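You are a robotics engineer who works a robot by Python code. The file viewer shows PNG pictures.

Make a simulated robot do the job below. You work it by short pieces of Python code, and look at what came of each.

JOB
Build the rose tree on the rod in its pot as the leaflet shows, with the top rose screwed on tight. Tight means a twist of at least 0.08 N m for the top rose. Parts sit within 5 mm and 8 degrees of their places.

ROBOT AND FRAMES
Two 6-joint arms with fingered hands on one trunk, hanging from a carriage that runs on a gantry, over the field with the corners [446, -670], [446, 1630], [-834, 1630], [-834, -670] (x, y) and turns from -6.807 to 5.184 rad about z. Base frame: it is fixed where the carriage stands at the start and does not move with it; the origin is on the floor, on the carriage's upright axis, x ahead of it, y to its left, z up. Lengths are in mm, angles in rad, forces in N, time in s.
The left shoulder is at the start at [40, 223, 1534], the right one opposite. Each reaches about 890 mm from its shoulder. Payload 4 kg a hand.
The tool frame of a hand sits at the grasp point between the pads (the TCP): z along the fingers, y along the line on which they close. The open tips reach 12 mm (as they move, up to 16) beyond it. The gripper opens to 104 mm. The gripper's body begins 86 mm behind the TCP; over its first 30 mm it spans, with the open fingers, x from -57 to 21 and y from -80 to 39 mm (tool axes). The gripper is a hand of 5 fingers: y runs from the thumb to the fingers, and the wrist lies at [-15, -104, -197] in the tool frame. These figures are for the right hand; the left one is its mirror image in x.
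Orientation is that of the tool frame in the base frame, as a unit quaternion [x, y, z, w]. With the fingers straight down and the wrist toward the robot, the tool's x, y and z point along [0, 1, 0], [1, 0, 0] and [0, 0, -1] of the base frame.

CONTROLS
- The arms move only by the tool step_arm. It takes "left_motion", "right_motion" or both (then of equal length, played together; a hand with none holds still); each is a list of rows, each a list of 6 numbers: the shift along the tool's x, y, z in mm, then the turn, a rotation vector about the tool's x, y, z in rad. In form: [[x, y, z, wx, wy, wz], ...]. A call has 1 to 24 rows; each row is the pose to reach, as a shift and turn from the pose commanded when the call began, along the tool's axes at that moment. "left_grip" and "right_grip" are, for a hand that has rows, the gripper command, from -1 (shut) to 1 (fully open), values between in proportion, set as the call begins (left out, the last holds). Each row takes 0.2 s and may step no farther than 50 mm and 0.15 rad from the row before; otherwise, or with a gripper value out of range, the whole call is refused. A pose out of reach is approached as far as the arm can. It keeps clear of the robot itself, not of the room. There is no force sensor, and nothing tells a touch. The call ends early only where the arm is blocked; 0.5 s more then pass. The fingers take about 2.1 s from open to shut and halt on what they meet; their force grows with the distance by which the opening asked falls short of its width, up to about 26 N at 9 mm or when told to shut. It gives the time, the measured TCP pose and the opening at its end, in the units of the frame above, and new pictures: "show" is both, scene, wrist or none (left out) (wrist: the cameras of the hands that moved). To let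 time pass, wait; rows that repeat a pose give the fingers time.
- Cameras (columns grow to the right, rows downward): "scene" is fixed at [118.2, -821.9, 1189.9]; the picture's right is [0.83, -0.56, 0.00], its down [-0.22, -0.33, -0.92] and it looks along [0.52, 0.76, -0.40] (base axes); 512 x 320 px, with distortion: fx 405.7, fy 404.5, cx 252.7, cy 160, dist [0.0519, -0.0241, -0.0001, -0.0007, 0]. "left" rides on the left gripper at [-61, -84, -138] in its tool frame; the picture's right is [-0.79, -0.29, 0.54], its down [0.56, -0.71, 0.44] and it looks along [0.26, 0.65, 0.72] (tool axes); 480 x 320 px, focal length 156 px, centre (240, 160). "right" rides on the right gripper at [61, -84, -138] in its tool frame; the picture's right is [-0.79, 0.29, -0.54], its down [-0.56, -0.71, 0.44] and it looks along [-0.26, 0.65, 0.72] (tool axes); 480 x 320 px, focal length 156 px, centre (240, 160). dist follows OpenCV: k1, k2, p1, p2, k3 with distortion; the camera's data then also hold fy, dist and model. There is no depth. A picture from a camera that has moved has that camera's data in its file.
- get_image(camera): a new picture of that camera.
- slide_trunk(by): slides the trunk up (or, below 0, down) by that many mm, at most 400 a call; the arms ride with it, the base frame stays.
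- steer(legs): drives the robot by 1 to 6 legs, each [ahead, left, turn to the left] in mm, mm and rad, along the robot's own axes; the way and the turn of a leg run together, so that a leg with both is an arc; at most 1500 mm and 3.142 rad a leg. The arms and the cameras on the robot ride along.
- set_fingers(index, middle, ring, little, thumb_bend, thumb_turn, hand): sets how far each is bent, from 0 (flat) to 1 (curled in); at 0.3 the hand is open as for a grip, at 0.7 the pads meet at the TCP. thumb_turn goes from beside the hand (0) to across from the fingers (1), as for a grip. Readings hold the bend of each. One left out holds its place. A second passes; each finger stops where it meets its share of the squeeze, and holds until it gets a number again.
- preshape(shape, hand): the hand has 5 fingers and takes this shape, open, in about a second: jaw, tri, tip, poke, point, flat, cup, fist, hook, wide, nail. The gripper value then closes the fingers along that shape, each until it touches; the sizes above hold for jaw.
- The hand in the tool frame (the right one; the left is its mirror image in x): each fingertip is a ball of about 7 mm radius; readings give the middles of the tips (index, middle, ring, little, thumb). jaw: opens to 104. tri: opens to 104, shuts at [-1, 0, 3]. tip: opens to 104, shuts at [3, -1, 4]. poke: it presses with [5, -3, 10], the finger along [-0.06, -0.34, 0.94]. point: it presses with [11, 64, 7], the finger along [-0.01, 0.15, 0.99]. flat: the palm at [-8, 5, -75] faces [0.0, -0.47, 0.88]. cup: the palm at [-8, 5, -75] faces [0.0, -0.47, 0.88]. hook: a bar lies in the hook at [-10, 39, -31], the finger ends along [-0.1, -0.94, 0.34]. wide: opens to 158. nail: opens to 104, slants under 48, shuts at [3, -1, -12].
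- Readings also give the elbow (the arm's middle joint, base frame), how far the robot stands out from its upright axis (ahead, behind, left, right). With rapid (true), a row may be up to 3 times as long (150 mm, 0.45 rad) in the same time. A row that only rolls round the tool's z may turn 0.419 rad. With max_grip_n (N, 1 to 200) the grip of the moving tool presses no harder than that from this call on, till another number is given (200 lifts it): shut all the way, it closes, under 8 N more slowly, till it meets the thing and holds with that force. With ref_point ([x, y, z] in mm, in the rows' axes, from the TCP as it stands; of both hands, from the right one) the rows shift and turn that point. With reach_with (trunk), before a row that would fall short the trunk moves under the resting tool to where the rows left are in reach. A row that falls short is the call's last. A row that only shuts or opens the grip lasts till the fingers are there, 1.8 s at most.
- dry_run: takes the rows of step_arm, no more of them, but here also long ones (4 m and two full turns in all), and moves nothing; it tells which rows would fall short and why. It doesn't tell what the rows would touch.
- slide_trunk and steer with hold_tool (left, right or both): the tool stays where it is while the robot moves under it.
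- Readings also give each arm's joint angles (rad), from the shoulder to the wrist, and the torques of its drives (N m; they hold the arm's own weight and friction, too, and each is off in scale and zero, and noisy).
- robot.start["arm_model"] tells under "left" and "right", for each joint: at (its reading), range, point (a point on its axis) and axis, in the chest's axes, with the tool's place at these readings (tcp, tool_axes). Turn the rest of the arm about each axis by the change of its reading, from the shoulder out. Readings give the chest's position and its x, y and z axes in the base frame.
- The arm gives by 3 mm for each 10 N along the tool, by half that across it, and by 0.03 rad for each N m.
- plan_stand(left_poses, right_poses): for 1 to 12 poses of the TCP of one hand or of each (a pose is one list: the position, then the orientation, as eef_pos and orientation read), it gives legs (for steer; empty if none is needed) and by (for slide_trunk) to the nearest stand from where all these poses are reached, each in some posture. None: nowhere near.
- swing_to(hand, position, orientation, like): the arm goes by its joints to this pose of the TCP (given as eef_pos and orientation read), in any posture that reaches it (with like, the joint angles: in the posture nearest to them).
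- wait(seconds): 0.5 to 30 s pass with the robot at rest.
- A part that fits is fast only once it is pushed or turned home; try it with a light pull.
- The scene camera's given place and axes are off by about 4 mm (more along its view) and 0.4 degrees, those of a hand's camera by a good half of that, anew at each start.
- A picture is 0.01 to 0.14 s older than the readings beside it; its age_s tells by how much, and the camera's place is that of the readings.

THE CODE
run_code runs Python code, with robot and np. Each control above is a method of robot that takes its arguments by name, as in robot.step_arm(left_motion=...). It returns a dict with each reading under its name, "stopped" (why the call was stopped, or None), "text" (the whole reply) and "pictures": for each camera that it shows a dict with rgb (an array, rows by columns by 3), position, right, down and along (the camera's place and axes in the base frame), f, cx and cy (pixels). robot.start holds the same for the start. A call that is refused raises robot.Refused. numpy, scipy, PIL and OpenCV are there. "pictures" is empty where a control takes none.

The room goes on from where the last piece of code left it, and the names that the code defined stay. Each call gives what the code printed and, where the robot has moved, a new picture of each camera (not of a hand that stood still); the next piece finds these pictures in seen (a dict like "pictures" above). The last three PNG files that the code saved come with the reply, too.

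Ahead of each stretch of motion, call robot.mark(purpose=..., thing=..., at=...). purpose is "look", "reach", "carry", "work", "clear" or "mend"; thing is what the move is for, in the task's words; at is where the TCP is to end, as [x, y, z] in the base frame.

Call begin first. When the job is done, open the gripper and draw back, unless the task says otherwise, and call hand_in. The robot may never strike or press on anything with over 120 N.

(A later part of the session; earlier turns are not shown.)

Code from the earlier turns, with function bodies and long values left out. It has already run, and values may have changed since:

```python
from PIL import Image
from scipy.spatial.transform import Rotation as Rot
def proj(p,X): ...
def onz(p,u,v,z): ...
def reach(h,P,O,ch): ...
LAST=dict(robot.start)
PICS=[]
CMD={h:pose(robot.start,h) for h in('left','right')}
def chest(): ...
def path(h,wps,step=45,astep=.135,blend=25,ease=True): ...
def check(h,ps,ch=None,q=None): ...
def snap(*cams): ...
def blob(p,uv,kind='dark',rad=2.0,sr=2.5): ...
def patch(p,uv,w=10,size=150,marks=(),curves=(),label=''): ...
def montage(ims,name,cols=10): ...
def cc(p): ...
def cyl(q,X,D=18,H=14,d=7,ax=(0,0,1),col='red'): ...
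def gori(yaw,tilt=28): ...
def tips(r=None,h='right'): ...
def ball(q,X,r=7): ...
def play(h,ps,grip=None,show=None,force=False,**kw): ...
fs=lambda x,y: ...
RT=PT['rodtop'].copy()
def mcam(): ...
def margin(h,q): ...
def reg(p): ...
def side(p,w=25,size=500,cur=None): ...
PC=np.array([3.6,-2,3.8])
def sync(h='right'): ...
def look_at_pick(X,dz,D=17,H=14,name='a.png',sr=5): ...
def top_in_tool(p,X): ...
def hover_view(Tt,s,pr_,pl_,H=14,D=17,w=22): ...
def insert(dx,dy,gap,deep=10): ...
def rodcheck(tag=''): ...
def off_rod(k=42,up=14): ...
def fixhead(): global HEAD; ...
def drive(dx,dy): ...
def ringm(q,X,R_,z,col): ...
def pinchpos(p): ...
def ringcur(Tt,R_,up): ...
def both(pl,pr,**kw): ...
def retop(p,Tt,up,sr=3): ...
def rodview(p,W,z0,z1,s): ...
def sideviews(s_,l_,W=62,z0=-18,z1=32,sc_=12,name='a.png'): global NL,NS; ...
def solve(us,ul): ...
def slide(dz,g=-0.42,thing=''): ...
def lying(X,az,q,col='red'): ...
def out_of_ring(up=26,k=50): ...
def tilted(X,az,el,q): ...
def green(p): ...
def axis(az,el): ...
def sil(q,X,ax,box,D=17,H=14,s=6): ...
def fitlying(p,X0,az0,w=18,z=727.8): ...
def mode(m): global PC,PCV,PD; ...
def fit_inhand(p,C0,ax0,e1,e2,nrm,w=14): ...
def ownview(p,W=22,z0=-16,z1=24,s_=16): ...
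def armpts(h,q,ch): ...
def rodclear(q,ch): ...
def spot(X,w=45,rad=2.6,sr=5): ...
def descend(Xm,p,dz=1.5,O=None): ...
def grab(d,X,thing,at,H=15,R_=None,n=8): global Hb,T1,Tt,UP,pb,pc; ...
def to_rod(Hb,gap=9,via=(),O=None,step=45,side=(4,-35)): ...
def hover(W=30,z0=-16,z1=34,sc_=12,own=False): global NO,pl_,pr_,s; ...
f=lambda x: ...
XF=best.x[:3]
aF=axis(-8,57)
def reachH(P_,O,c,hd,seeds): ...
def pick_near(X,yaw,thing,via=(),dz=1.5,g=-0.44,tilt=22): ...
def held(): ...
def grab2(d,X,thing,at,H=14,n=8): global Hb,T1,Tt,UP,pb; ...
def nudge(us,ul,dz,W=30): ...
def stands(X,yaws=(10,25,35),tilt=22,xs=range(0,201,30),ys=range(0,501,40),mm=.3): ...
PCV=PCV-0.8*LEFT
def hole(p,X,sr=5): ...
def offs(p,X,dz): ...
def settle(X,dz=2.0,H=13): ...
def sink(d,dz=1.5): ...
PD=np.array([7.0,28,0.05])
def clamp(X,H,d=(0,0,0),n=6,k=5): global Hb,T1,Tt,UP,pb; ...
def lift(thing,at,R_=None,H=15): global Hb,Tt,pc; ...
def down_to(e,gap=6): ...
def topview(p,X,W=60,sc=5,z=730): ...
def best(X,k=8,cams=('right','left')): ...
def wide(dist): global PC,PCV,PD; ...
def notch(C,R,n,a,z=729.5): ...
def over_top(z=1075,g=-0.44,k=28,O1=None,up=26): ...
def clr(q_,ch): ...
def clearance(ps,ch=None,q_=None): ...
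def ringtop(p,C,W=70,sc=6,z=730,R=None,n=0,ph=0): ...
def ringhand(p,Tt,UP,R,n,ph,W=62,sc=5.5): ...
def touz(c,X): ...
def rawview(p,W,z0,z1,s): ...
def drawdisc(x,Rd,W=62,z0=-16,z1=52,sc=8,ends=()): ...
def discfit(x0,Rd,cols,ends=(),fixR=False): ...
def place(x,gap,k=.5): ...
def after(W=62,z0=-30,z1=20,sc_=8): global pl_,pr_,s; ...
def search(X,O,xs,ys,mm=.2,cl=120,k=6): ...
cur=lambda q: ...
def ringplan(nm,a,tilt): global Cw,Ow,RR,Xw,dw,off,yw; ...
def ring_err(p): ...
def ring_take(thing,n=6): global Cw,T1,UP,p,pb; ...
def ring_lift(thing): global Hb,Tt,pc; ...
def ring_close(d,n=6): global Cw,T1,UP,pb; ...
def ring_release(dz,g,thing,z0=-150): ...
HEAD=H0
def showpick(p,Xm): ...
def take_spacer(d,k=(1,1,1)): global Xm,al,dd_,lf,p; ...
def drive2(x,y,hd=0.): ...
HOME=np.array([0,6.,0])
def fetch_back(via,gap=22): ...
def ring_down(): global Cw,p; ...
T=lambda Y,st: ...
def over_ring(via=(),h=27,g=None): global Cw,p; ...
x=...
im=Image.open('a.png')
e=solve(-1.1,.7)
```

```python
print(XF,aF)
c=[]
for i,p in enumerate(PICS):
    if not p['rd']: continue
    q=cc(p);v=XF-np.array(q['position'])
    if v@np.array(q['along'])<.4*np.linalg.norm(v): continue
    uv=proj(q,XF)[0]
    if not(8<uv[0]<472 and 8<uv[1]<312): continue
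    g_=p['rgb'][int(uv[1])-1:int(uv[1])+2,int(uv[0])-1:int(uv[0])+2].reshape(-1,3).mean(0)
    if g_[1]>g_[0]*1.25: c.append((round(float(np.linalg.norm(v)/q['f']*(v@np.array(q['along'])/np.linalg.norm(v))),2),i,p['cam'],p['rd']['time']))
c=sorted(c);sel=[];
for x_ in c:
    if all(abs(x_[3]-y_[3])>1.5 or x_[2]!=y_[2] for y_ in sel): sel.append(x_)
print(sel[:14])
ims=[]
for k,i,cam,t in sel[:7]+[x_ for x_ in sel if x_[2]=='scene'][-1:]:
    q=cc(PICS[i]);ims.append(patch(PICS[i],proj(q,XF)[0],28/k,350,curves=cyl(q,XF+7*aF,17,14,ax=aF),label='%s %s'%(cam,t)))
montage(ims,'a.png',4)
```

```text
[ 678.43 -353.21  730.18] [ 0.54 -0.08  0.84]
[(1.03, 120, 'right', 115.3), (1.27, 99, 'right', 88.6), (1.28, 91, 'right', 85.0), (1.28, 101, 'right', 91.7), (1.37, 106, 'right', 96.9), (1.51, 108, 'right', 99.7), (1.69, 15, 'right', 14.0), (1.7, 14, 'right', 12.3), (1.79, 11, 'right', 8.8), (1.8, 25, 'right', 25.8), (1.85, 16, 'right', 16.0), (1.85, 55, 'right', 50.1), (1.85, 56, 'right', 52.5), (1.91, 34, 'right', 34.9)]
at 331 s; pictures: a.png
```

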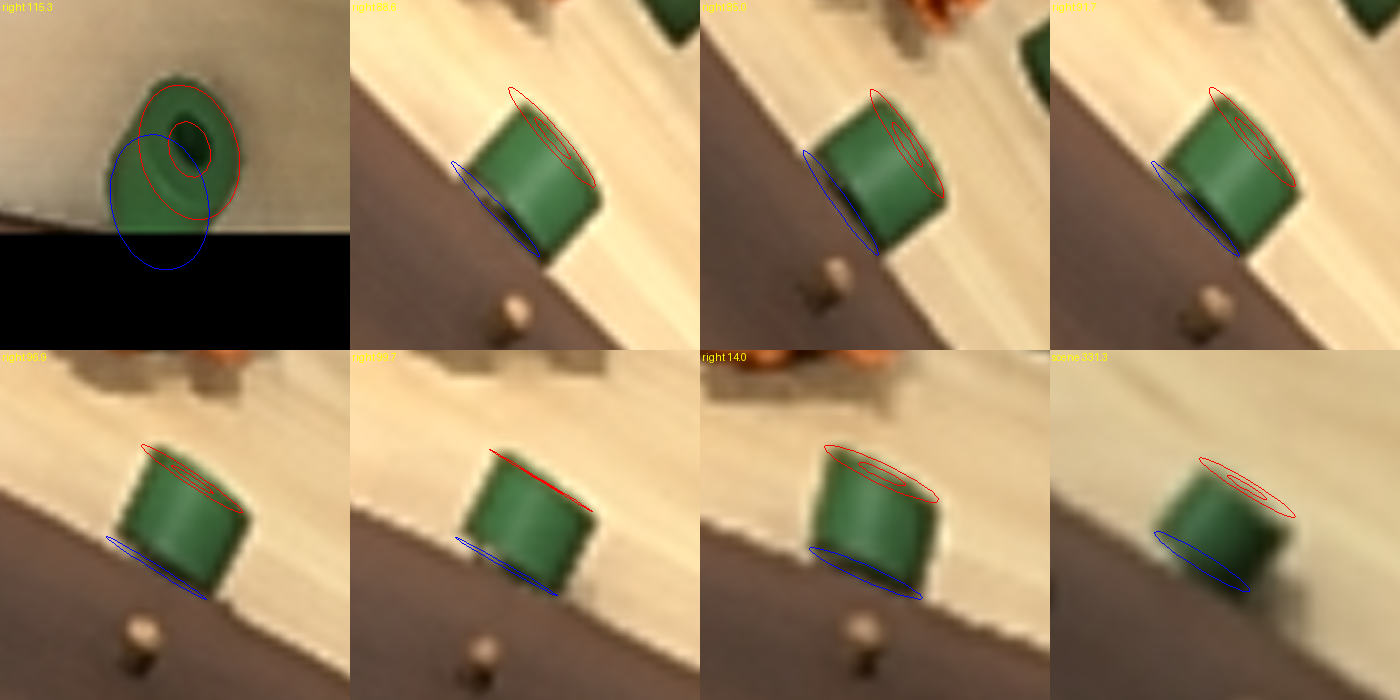

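```python
PDw=PD.copy();mode('tip');O1=gori(82,38);XP=XF+5*aF;print(XP)
H0=HEAD;HEAD=0.
for cy in(-160,-200,-235,-270): print(cy,[(cx,round(float(reach('right',XP-O1@PCV,O1,np.array([cx,cy,1409.]))[0]),2)) for cx in range(240,341,20)])
ch=np.array([300,-235,1409.]);Ot=gori(50,20);p0=np.array([450,-185,1072.])+[ch[0],ch[1],0]
m_,q0=reach('right',p0,Ot,ch);print(m_,q0);old=CMD['right'];CMD['right']=(p0,Ot)
T=lambda Y,st:(np.array(Y)-O1@PCV,O1,st)
ps=path('right',[T(XP+[8,0,90],45),T(XP+[6,0,40],35),T(XP+16*aF,14),T(XP,10)]);CMD['right']=old;clearance(ps[::2]+ps[-1:],ch,q0);HEAD=H0
for y in(45,50,55):
    O=gori(y,5);print(y,[round(float(reach('right',RT+[0,0,z]-O@PC,O,np.array([0,6,1409.]))[0]),2) for z in(35,17,-15)])
```

```text
[ 681.13 -353.59  734.37]
-160 [(240, -1.0), (260, -1.0), (280, -1.0), (300, -1.0), (320, -1.0), (340, 0.44)]
-200 [(240, -1.0), (260, -1.0), (280, -1.0), (300, -1.0), (320, 0.24), (340, 0.39)]
-235 [(240, -1.0), (260, -1.0), (280, -1.0), (300, -1.0), (320, 0.28), (340, 0.27)]
-270 [(240, -1.0), (260, -1.0), (280, -1.0), (300, -1.0), (320, 0.16), (340, 0.15)]
0.09336138804767202 [ 0.26  0.13  2.1   0.74 -1.91 -0.11]
[ 740. -409. 1031.] 0.11 [343, 352] [447.0, -491.0, 1082.0]
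[ 721. -387.  948.] 0.14 [319, 324] [444.0, -466.0, 1080.0]
[ 702. -365.  865.] 0.2 [296, 302] [465.0, -445.0, 1087.0]
[ 691. -354.  790.] 0.26 [294, 301] [508.0, -438.0, 1108.0]
[ 693. -355.  754.] 0.04 [325, 325] [576.0, -441.0, 1158.0]
[ 685. -354.  736.] -1 [316, 316] [561.0, -441.0, 1144.0]
[ 685. -354.  736.] -1 [316, 316] [561.0, -441.0, 1144.0]
45 [0.0, 0.01, 0.04]
50 [0.07, 0.08, 0.1]
55 [0.1, 0.13, 0.15]
at 331 s; pictures: none, as the robot has not moved
```

```python
robot.mark(purpose='reach',thing='spacer',at=XP.tolist())
sync();p0,O=CMD['right'];Ot=gori(45,20)
ps=path('right',[(p0+[0,0,24],O,24),(p0+[6,-8,66],O,42),(np.array([455,-188,1072.]),Ot,40)]);print(check('right',ps)[:2])
r=play('right',ps,grip=0.33,max_grip_n=20);print(r['stands out'])
assert r['stands out'][0]+335<880
drive2(335,-242)
ps=path('right',[T(XP+[10,0,95],45),T(XP+[10,-1,45],35),T(XP+19*aF,16)]);clearance(ps[::3]+ps[-1:])
r=play('right',ps,grip=-0.40,max_grip_n=20);print(r['chest position'],r['stands out'])
p,l_,s=snap('right','left','scene')
def showF(XF,name='a.png'):
    ims=[]
    for P_,w in((p,30),(l_,30),(s,16)):
        q=cc(P_);uv=proj(q,XF)[0];ims.append(patch(P_,uv,w,480,curves=cyl(q,XF+7*aF,17,14,ax=aF)+[(ball(q,t),'cyan') for t in tips()]))
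    montage(ims,name,3)
showF(XF)
```

```text
(0.11, 0.18)
right t 332.8 at [ 456.  -186.3 1073. ] err [1.  1.7 1. ] [ 1. 10. -3.] w 69.7
[533.0, 94.0, 294.0, 362.0]
steer 335.6 [327.5, -247.2, 1407.4] -0.0011 [780.0, -442.2, 1072.0]
[ 767. -429. 1035.] 0.15 [361, 373] [466.0, -512.0, 1079.0]
[ 727. -388.  923.] 0.15 [318, 326] [456.0, -468.0, 1074.0]
[ 695. -354.  814.] 0.2 [290, 298] [490.0, -439.0, 1086.0]
[ 695. -356.  752.] 0.23 [304, 313] [534.0, -445.0, 1106.0]
[ 695. -356.  752.] 0.23 [304, 313] [534.0, -445.0, 1106.0]
right t 338.1 at [ 691.7 -356.3  753. ] err [-3.12 -0.76  1.43] [ 1.  8. -6.] w 31.4
[327.7, -247.4, 1407.4] [533.0, 94.0, 294.0, 282.0]
at 338 s; pictures: scene, right, left, a.png
```

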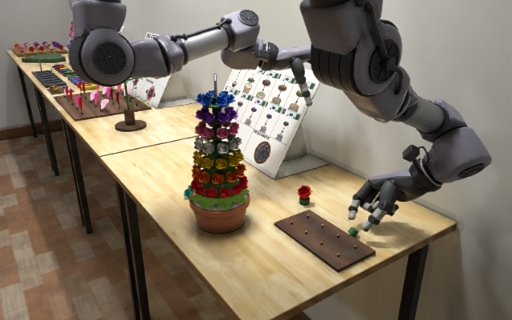

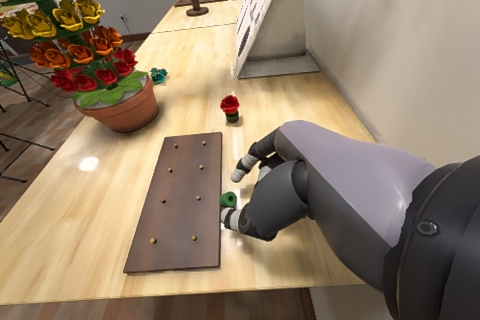

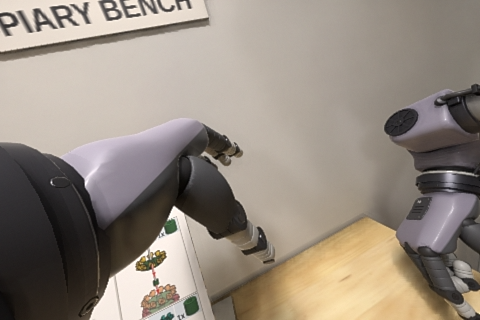

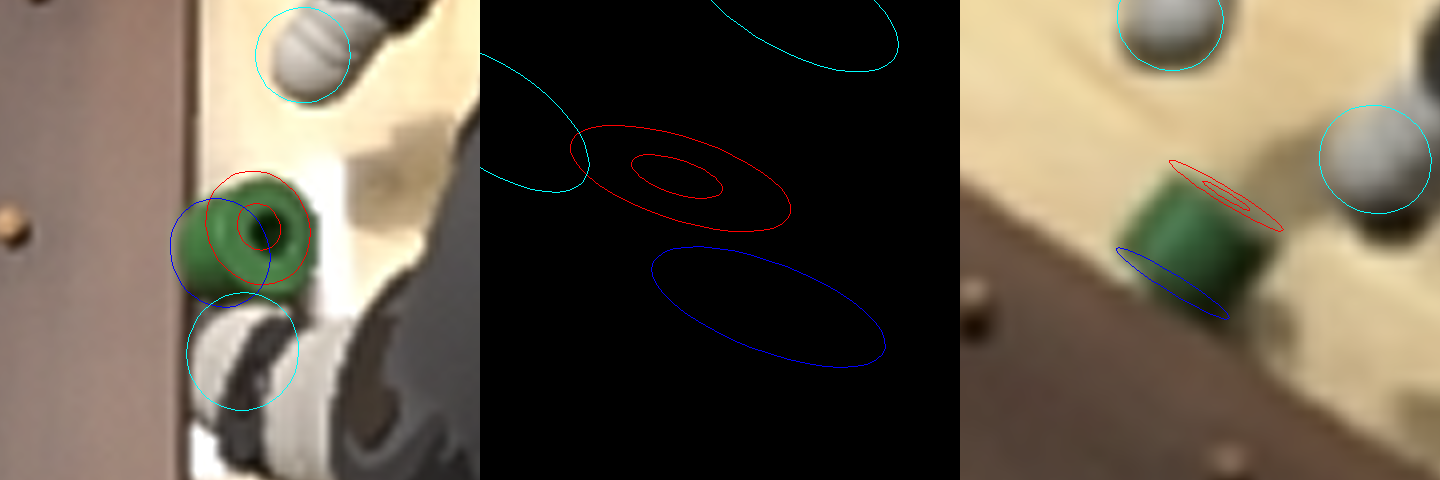

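```python
def offF(p,Xt):
    q=cc(p);Xm=hole(p,Xt);d=Xm-2.3*aF-pinchpos(p);a=CMD['right'][1]@PD;a/=np.linalg.norm(a);l=np.cross(aF,a)
    print('top',Xm,'shift',d,'along %.1f left %.1f up %.1f'%(d@a,d@l,d@aF));return Xm,d,d@a,d@l,d@aF
Xt=np.r_[(XF+7*aF)[:2],735.7];Xt,d,al,lf,up_=offF(p,Xt)
p0,O=CMD['right'];lat=d-aF*up_
r=play('right',[(p0+lat+aF*up_*k,O) for k in(.35,.72,1)]);print(r['right_joint torques'])
p,l_,s=snap('right','left','scene');Xt,d,al,lf,up_=offF(p,Xt)
def showF(XF,name='a.png'):
    ims=[]
    for P_,w in((p,30),(s,16)):
        q=cc(P_);uv=proj(q,XF)[0];ims.append(patch(P_,uv,w,640,curves=cyl(q,XF+7*aF,17,14,ax=aF),marks=[(proj(q,pinchpos(p))[0],'cyan')]))
    montage(ims,name,2)
showF(Xt-7*aF)
```

```text
top [ 683.9 -354.2  735.7] shift [ -5.82   3.62 -18.75] along 2.8 left -5.0 up -19.1
right t 339.2 at [ 686.5 -352.7  734.5] err [-2.5  -0.78  1.68] [-3.  6. -7.] w 31.4
[12.97, -1.48, 0.22, 4.65, 0.06, -0.59, 0.02]
top [ 682.17 -354.15  735.7 ] shift [-1.77 -0.85 -0.32] along -1.1 left 1.2 up -1.2
at 339 s; pictures: scene, right, a.png
```

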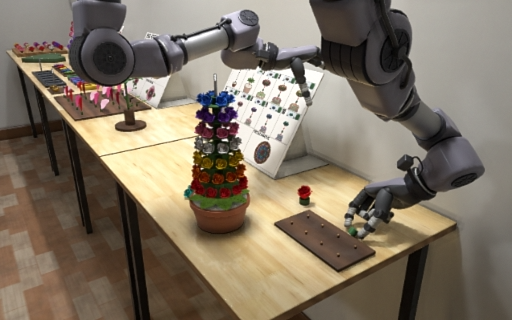

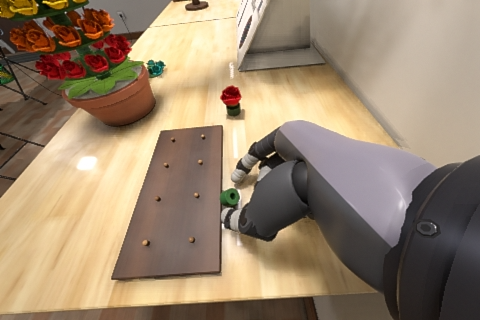

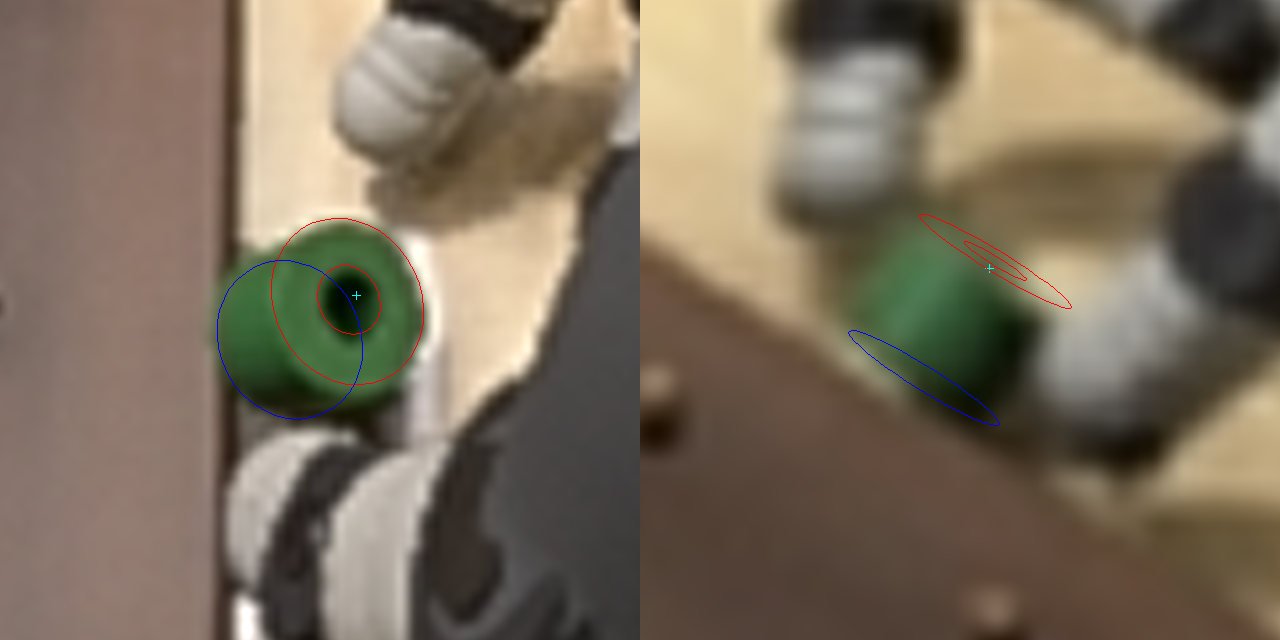

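```python
a=CMD['right'][1]@PD;a/=np.linalg.norm(a);l=np.cross(aF,a);p0,O=CMD['right']
r=play('right',[(p0-2.1*aF+1.0*l-.6*a,O)]);print(r['right_joint torques'])
p,s=snap('right','scene');Xt,d,al,lf,up_=offF(p,Xt);showF(Xt-7*aF)
```

```text
right t 339.8 at [ 684.4 -352.1  733.7] err [-2.55  0.14  2.09] [-3.  6. -7.] w 31.7
[13.46, -1.18, -0.21, 4.24, 0.14, -0.43, -0.05]
top [ 681.75 -354.46  735.7 ] shift [ 0.68 -0.32  0.65] along -0.2 left -0.2 up 0.9
at 340 s; pictures: scene, a.png
```

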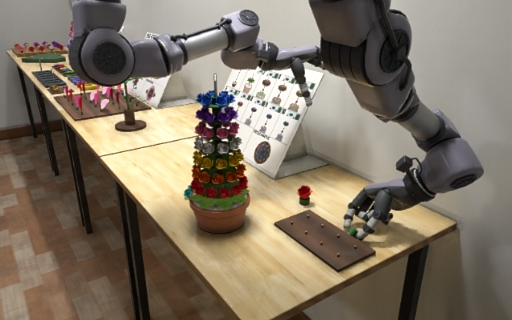

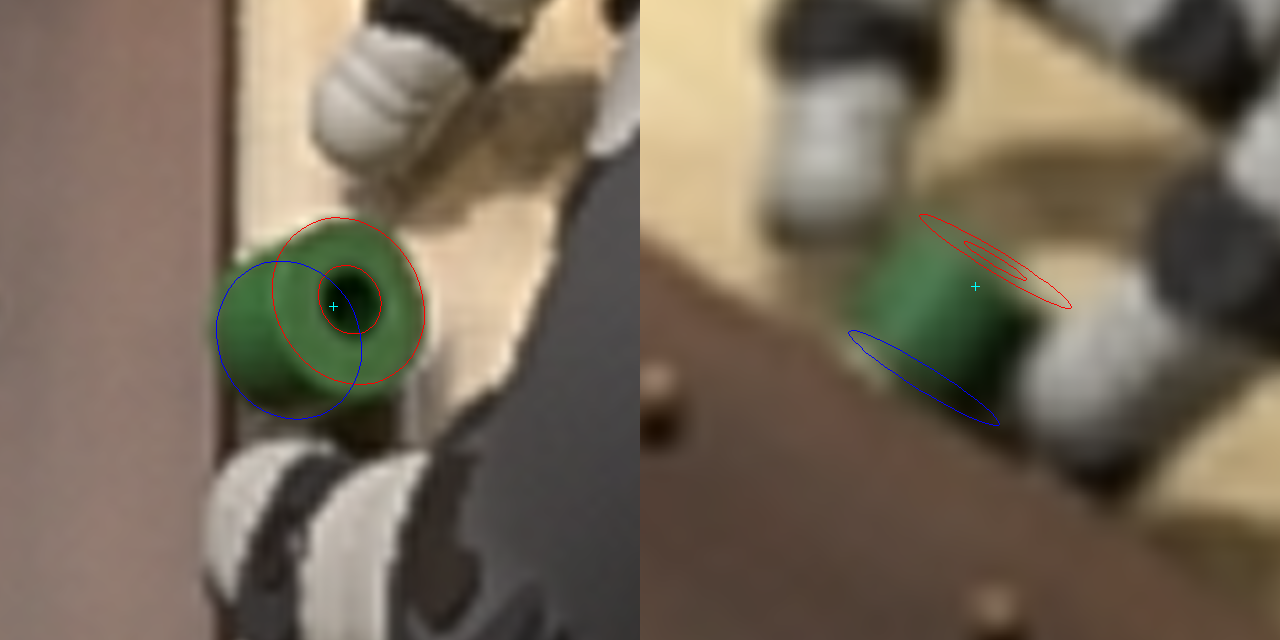

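```python
r=play('right',[CMD['right']]*5,grip=-1,max_grip_n=6);held()
pb,s=snap('right','scene');p=pb;Xt,d,al,lf,up_=offF(pb,Xt);showF(Xt-7*aF)
UP=CMD['right'][1].T@aF;T1=top_in_tool(pb,Xt);Tt=T1;Hb=Tt-14*UP;print(T1,UP)
```

```text
right t 341.9 at [ 684.5 -352.1  733.6] err [-2.45  0.14  1.99] [-3.  6. -7.] w 14.1
tips apart 27.7
top [ 679.02 -350.62  735.7 ] shift [-2.09  3.5   0.74] along 3.2 left 2.5 up -0.8
[5.39 2.14 1.81] [ 0.07 -0.02 -1.  ]
at 342 s; pictures: scene, right, a.png
```

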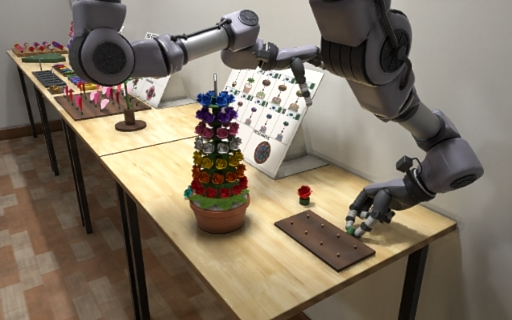

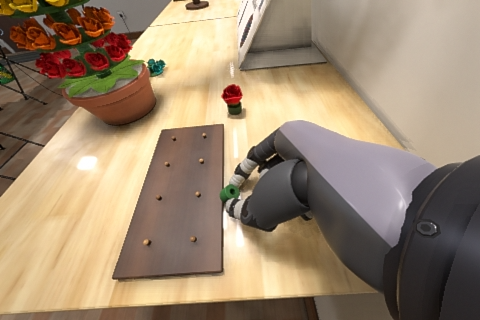

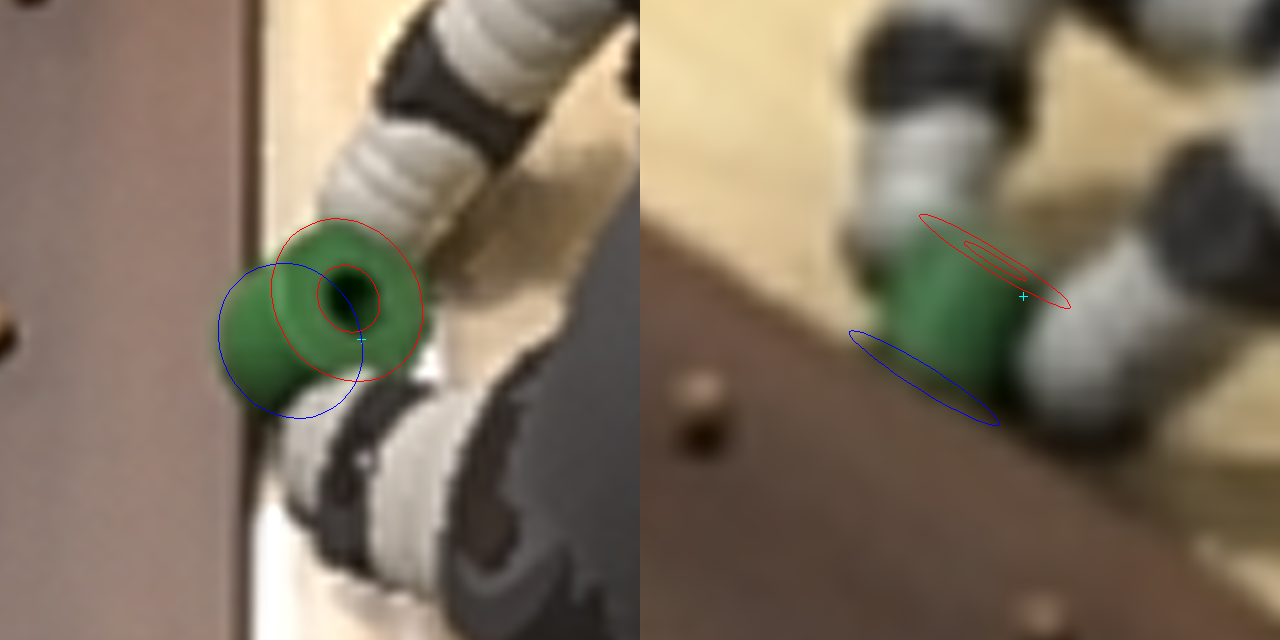

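```python
robot.mark(purpose='carry',thing='spacer',at=(RT+[0,0,20]).tolist())
p0,O=CMD['right'];r=play('right',[(p0+aF*z,O) for z in(4,10)]);held()
pc,s=snap('right','scene');Tt=retop(pc,T1,UP);print(Tt-T1)
montage([patch(x_,(232,194),22,480,curves=cyl(mcam(),T1,17,14,ax=UP),marks=[(proj(mcam(),PCV)[0],'cyan')]) for x_ in(pb,pc)]+[patch(s,proj(cc(s),pinchpos(pc))[0],16,480)],'a.png',3)
```

```text
right t 342.8 at [ 690.7 -353.2  741.3] err [-1.65 -0.2   1.3 ] [-3.  6. -7.] w 14.0
tips apart 27.4
[-0. -0. -0.]
at 343 s; pictures: scene, right, a.png
```

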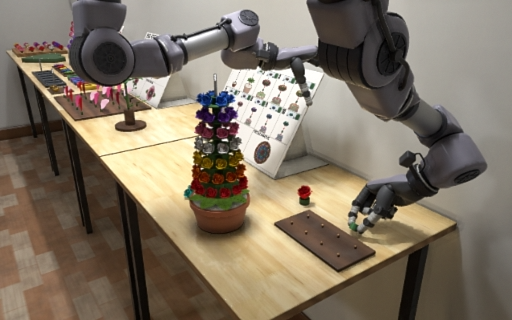

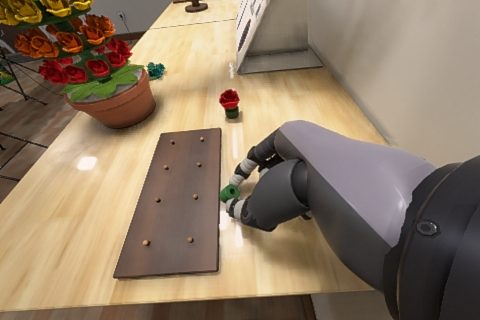

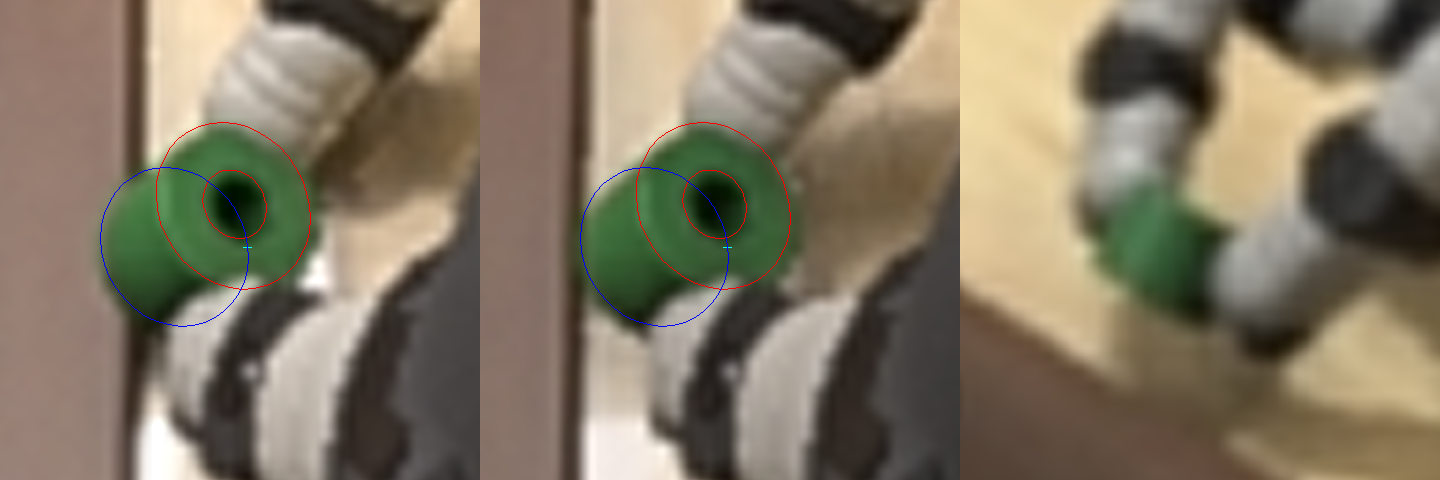

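```python
OT=gori(52,6);RB=np.array([2.,2.,0]);p0,O=CMD['right']
via=[(p0+[6,0,20],O,14),(p0+[20,-10,120],gori(76,30),40)]
ch=chest();Rz=Rot.from_euler('z',HEAD).as_matrix();tg=Rz@(RT+RB+[0,0,22]-OT@Hb-HOME)+np.r_[ch[:2],0]
ps=path('right',via+[(tg,Rz@OT,42)]);print(len(ps),check('right',ps)[:2],tg)
e=fetch_back(via)
pc=snap('right');Tt=retop(pc,T1,UP);Hb=Tt-14*UP;print(Tt-T1)
hover(30,-16,44,12)
```

```text
10 (0.11, 0.29) [ 814.91 -410.84 1075.82]
right t 345.4 at [ 815.5 -412.1 1076.9] err [ 0.59 -1.26  1.08] [ 3.  9. -5.] w 0.2
tips apart 10.8
Traceback (most recent call last):
  File "code198", line 5, in <module>
    e=fetch_back(via)
  File "code162", line 8, in fetch_back
    play('right',path('right',list(via)+[(tg,Rz@OT,42)]));held()
                                                          ~~~~^^
  File "code91", line 2, in held
    t=np.array(LAST['right_fingertips']);dd=np.linalg.norm(t[0]-t[4]);print('tips apart',dd.round(1));assert dd>21.5
                                                                                                             ^^^^^^^
AssertionError
at 345 s; pictures: scene, right
```

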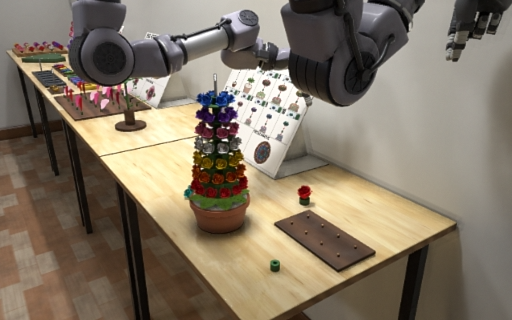

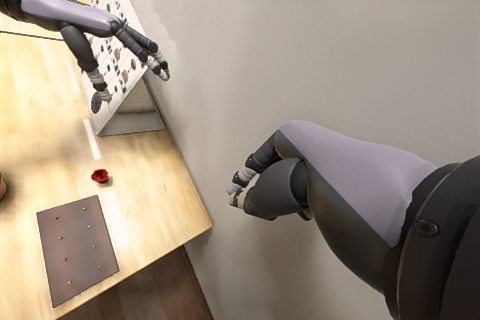

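```python
s=snap('scene');q=cc(s);b=blob(s,(275,262),'dark',2.0,3);X=onz(q,*b,733.35);print(b,X)
s0=[p for p in PICS if p['cam']=='scene'][-2]
montage([patch(s,(275,265),12,480,curves=cyl(q,X,17,14)),patch(s0,(300,230),85,480),patch(s,(300,230),85,480)],'a.png',3)
```

```text
[274.58 262.08] [ 483.27 -349.14  733.35]
at 345 s; pictures: a.png
```

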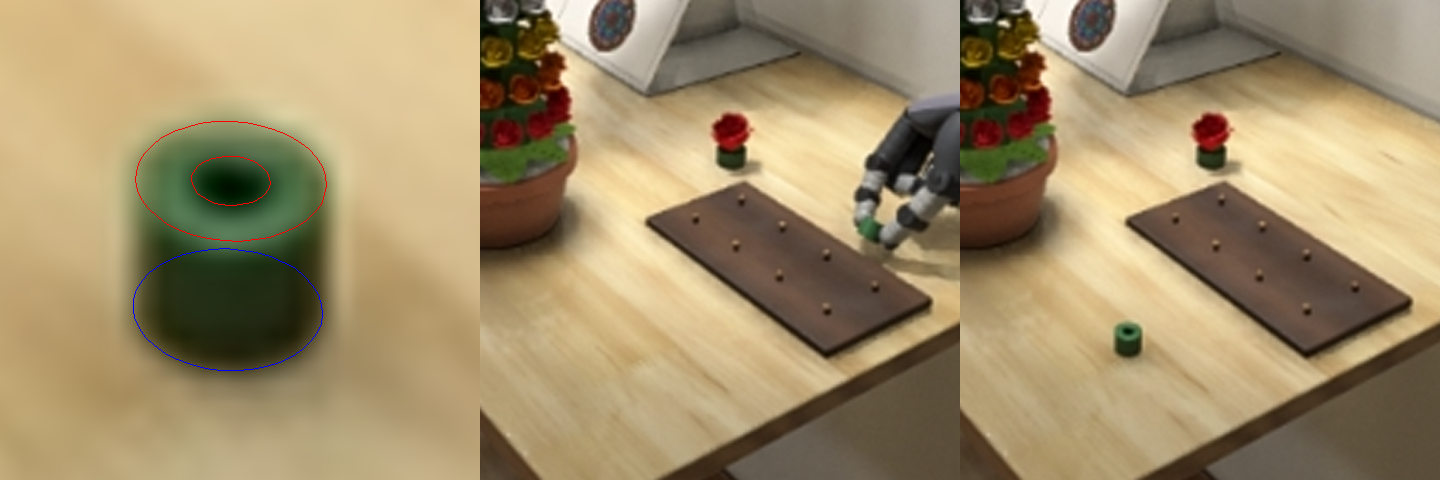

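```python
robot.mark(purpose='mend',thing='spacer',at=X.tolist())
for y in(5,15,25,35): print(y,reach('right',X-[0,0,2]-gori(y,22)@PCV,gori(y,22),np.array([0,6,1409.]))[0])
drive2(*HOME[:2])
X=X+[.5,-2,0];O1=gori(15,22);T=lambda Y,st:(np.array(Y)-O1@PCV+[3.5,-1,-1],O1,st);p0,O=CMD['right']
ps=path('right',[(p0+[8,-70,-10],gori(42,12),40),T(X+[5,15,150],45),T(X+[0,0,45],42),T(X+[0,0,20],22),T(X+[0,0,8],12)]);print(len(ps),check('right',ps)[:2])
r=play('right',ps,grip=-0.44,max_grip_n=20)
p=snap('right');Xm,d,al,lf=offs(p,X,2.0);print(Xm);showpick(p,Xm)
```

```text
5 0.5687888733487796
15 0.6154505083794908
25 0.42393800955837674
35 -1
steer 348.1 [-3.5, 11.7, 1409.1] 0.0105 [484.3, -149.8, 1075.7]
12 (0.17, 0.18)
right t 351.6 at [ 484.9 -353.1  742. ] err [-3.12  1.95 -0.51] [ 5.  9. -8.] w 28.9
  shift [ 0.01  0.89 -8.48] along 0.2 left 0.9
[ 484.55 -350.    733.35]
at 352 s; pictures: scene, right, left, a.png
```

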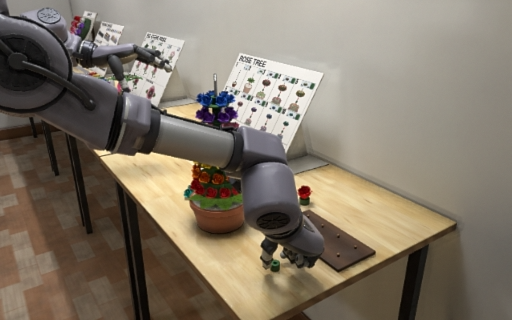

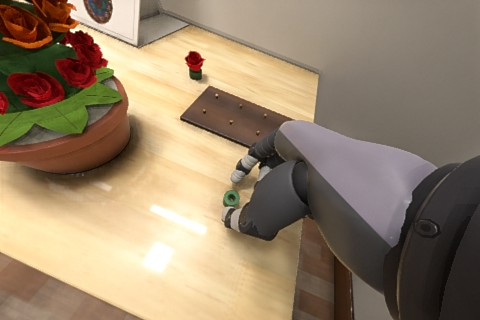

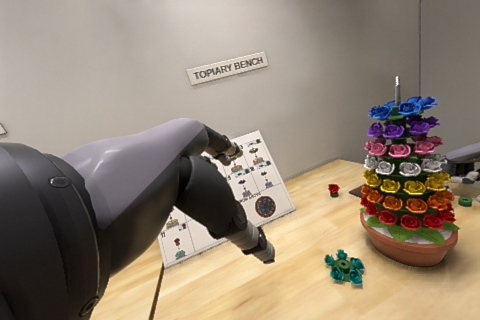

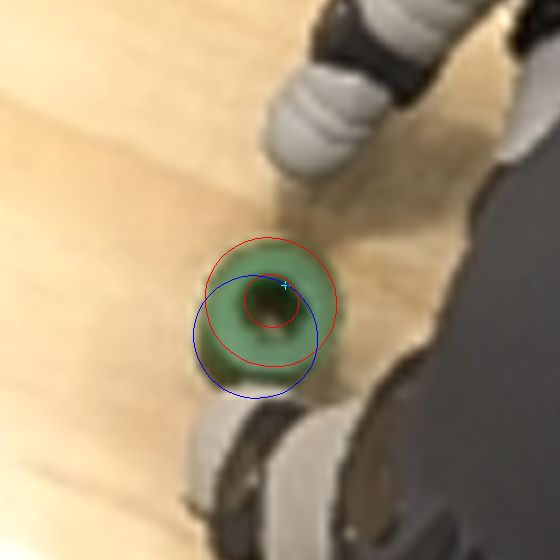

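```python
take_spacer(d,(1,.5,1))
```

```text
right t 352.5 at [ 485.9 -354.7  735. ] err [-2.13 -0.09  0.97] [ 5. 12. -7.] w 28.9
  shift [ 0.27  1.33 -2.71] along 0.6 left 1.2
at 353 s; pictures: scene, right, a.png
```

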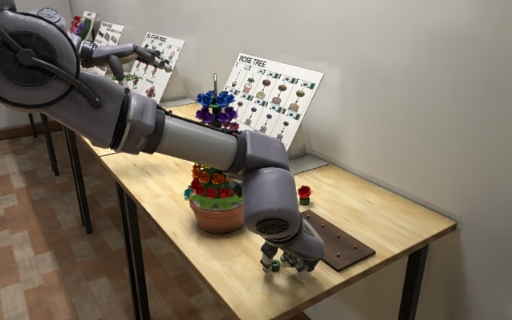

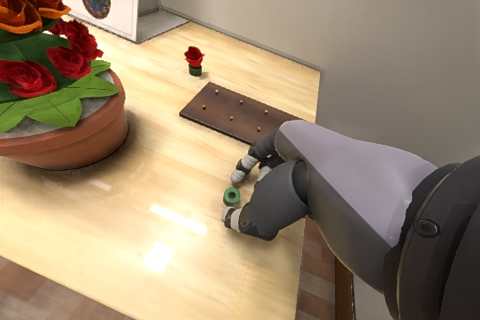

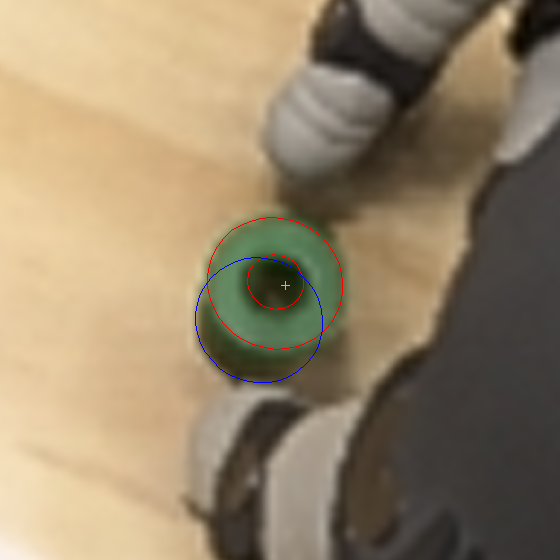

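```python
p0,O=CMD['right'];play('right',[(p0+[0,1.4,-2.0],O)])
p=snap('right');Xm,dd_,al,lf=offs(p,Xm,2.0)
if abs(lf)<.9 and abs(al)<2.4 and abs(dd_[2])<1.6: clamp(Xm,14);held()
else: showpick(p,Xm)
```

```text
right t 353.1 at [ 485.5 -352.7  733.1] err [-2.53  0.51  1.07] [ 5. 11. -5.] w 28.9
  shift [ 0.24  0.49 -0.68] along 0.4 left 0.4
right t 355.2 at [ 485.7 -352.7  733.2] err [-2.33  0.51  1.17] [ 3. 10. -5.] w 13.1
[6.  9.5 3.7] [  0.4 -14.6   2.5]
  shift [ 0.23  0.09 -0.71] along 0.2 left 0.0
top in tool [ 2.5  -0.36  1.92]
tips apart 24.8
at 355 s; pictures: scene, right, a.png
```

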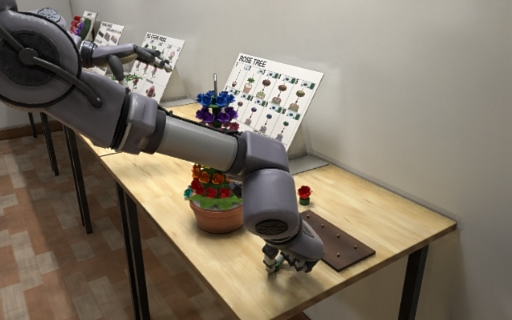

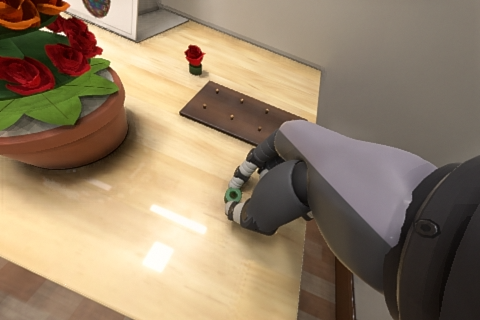

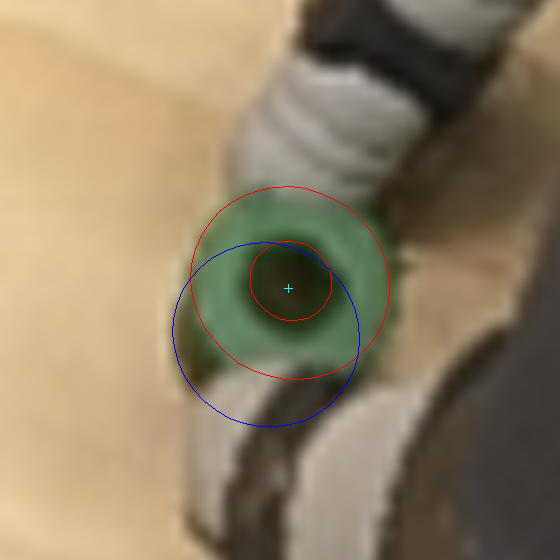

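```python
ims=[];seen_t=[]
for i,p_ in enumerate(PICS):
    if p_['cam']!='right' or not p_['rd']: continue
    t=np.array(p_['rd']['right_fingertips']);dd=np.linalg.norm(t[0]-t[4]);z=p_['rd']['right_eef_pos'][2];tm=p_['rd']['time']
    if 34<dd<52 and z<742 and all(abs(tm-x_)>3.5 for x_ in seen_t):
        seen_t.append(tm);b=blob(p_,(232,195),'dark',3.2,7);ims.append(patch(p_,b,13,280,label=str(tm)))
print(seen_t);montage(ims,'a.png',5)
pp=[p_ for p_ in PICS if p_['cam']=='right' and p_['rd'] and abs(p_['rd']['time']-232.9)<.2][0]
pq=[p_ for p_ in PICS if p_['cam']=='right' and p_['rd'] and abs(p_['rd']['time']-316.9)<.2][0]
montage([patch(pp,(432,147),30,480),patch(pp,(378,88),30,480),patch(pq,(132,30),35,480)],'b.png',3)
```

```text
[8.8, 14.0, 34.9, 49.4, 67.6, 88.6, 95.6, 116.6, 133.3, 151.3, 159.9, 164.0, 181.7, 215.3, 255.5, 296.5, 339.2, 352.5]
at 355 s; pictures: a.png, b.png
```

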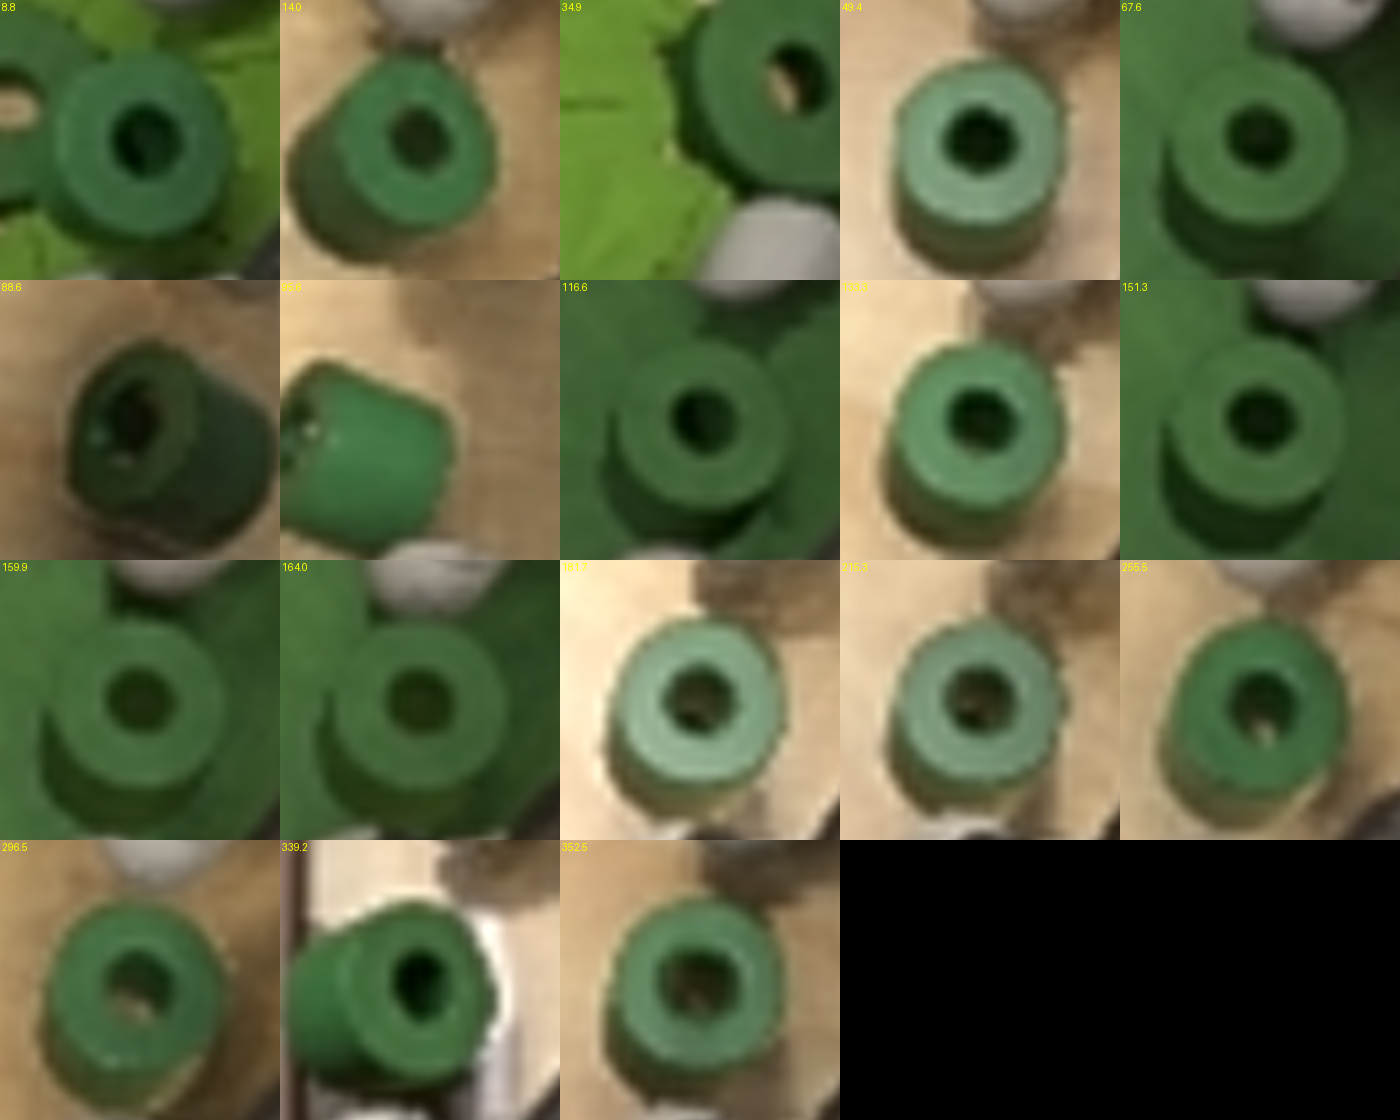

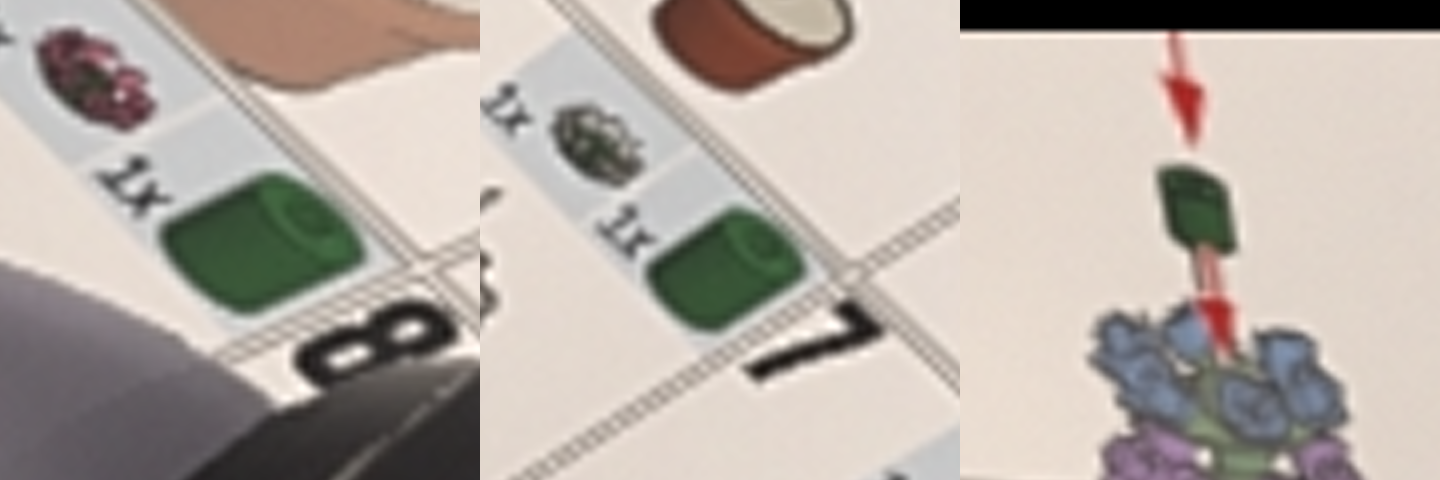

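```python
ims=[]
for i,p_ in enumerate(PICS):
    if p_['cam']=='right' and p_['rd'] and 84<p_['rd']['time']<115:
        ims.append(patch(p_,(232,190),26,280,label='%d %s %s'%(i,p_['rd']['time'],p_['rd']['right_shape'])))
print(len(ims));montage(ims,'a.png',5)
```

```text
14
at 355 s; pictures: a.png
```

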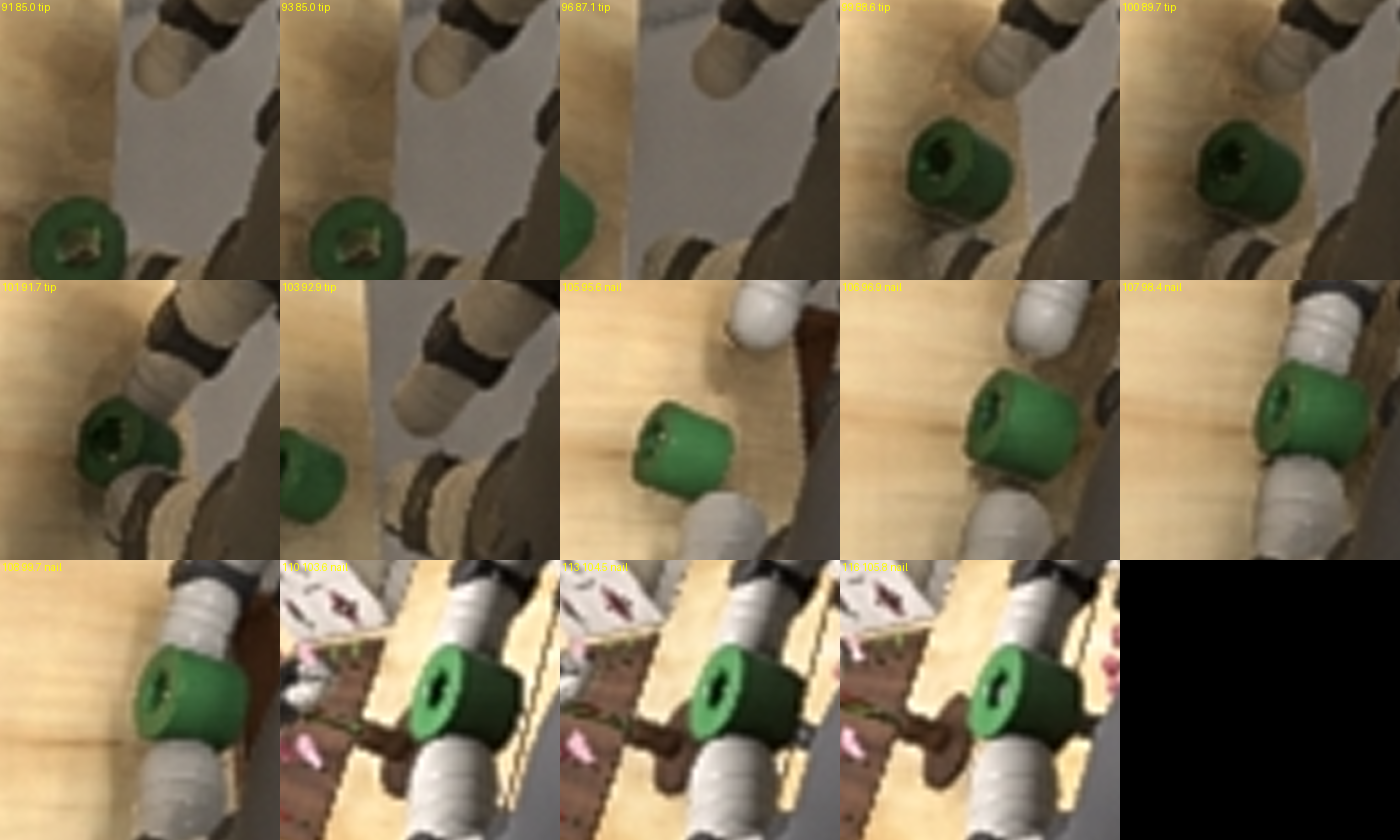

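```python
robot.mark(purpose='carry',thing='spacer',at=(RT+[0,0,20]).tolist())
OT=gori(35,22);RB=np.array([1.5,1.5,0]);p0,O=CMD['right']
ps=to_rod(Hb,gap=6,via=[(p0+[0,0,6],O,6),(p0+[0,0,26],O,20),(np.array([487,-290,985.]),gori(30,22),42)]);print(len(ps),check('right',ps))
r=play('right',ps);held();pc=snap('right');Tt=retop(pc,T1,UP);Hb=Tt-14*UP;print(Tt-T1,r['right_joint torques'])
hover(30,-16,34,12)
```

```text
14 (0.18, 0.22, array([ 0.29, -0.01,  1.99,  0.48, -1.8 , -0.01]))
right t 358.5 at [ 486.9 -155.6 1059.8] err [ 0.45 -1.47  0.42] [-1.  7. -4.] w 13.1
tips apart 24.8
[-0.24  0.32 -0.12] [11.68, 0.95, 0.12, 6.12, -0.06, 0.6, -0.02]
own [ 1.4  -1.65  7.64]
reading [ 2.26 -0.11  6.43]
centre px 360 px/mm 12 tip row 408
at 358 s; pictures: scene, right, a.png
```

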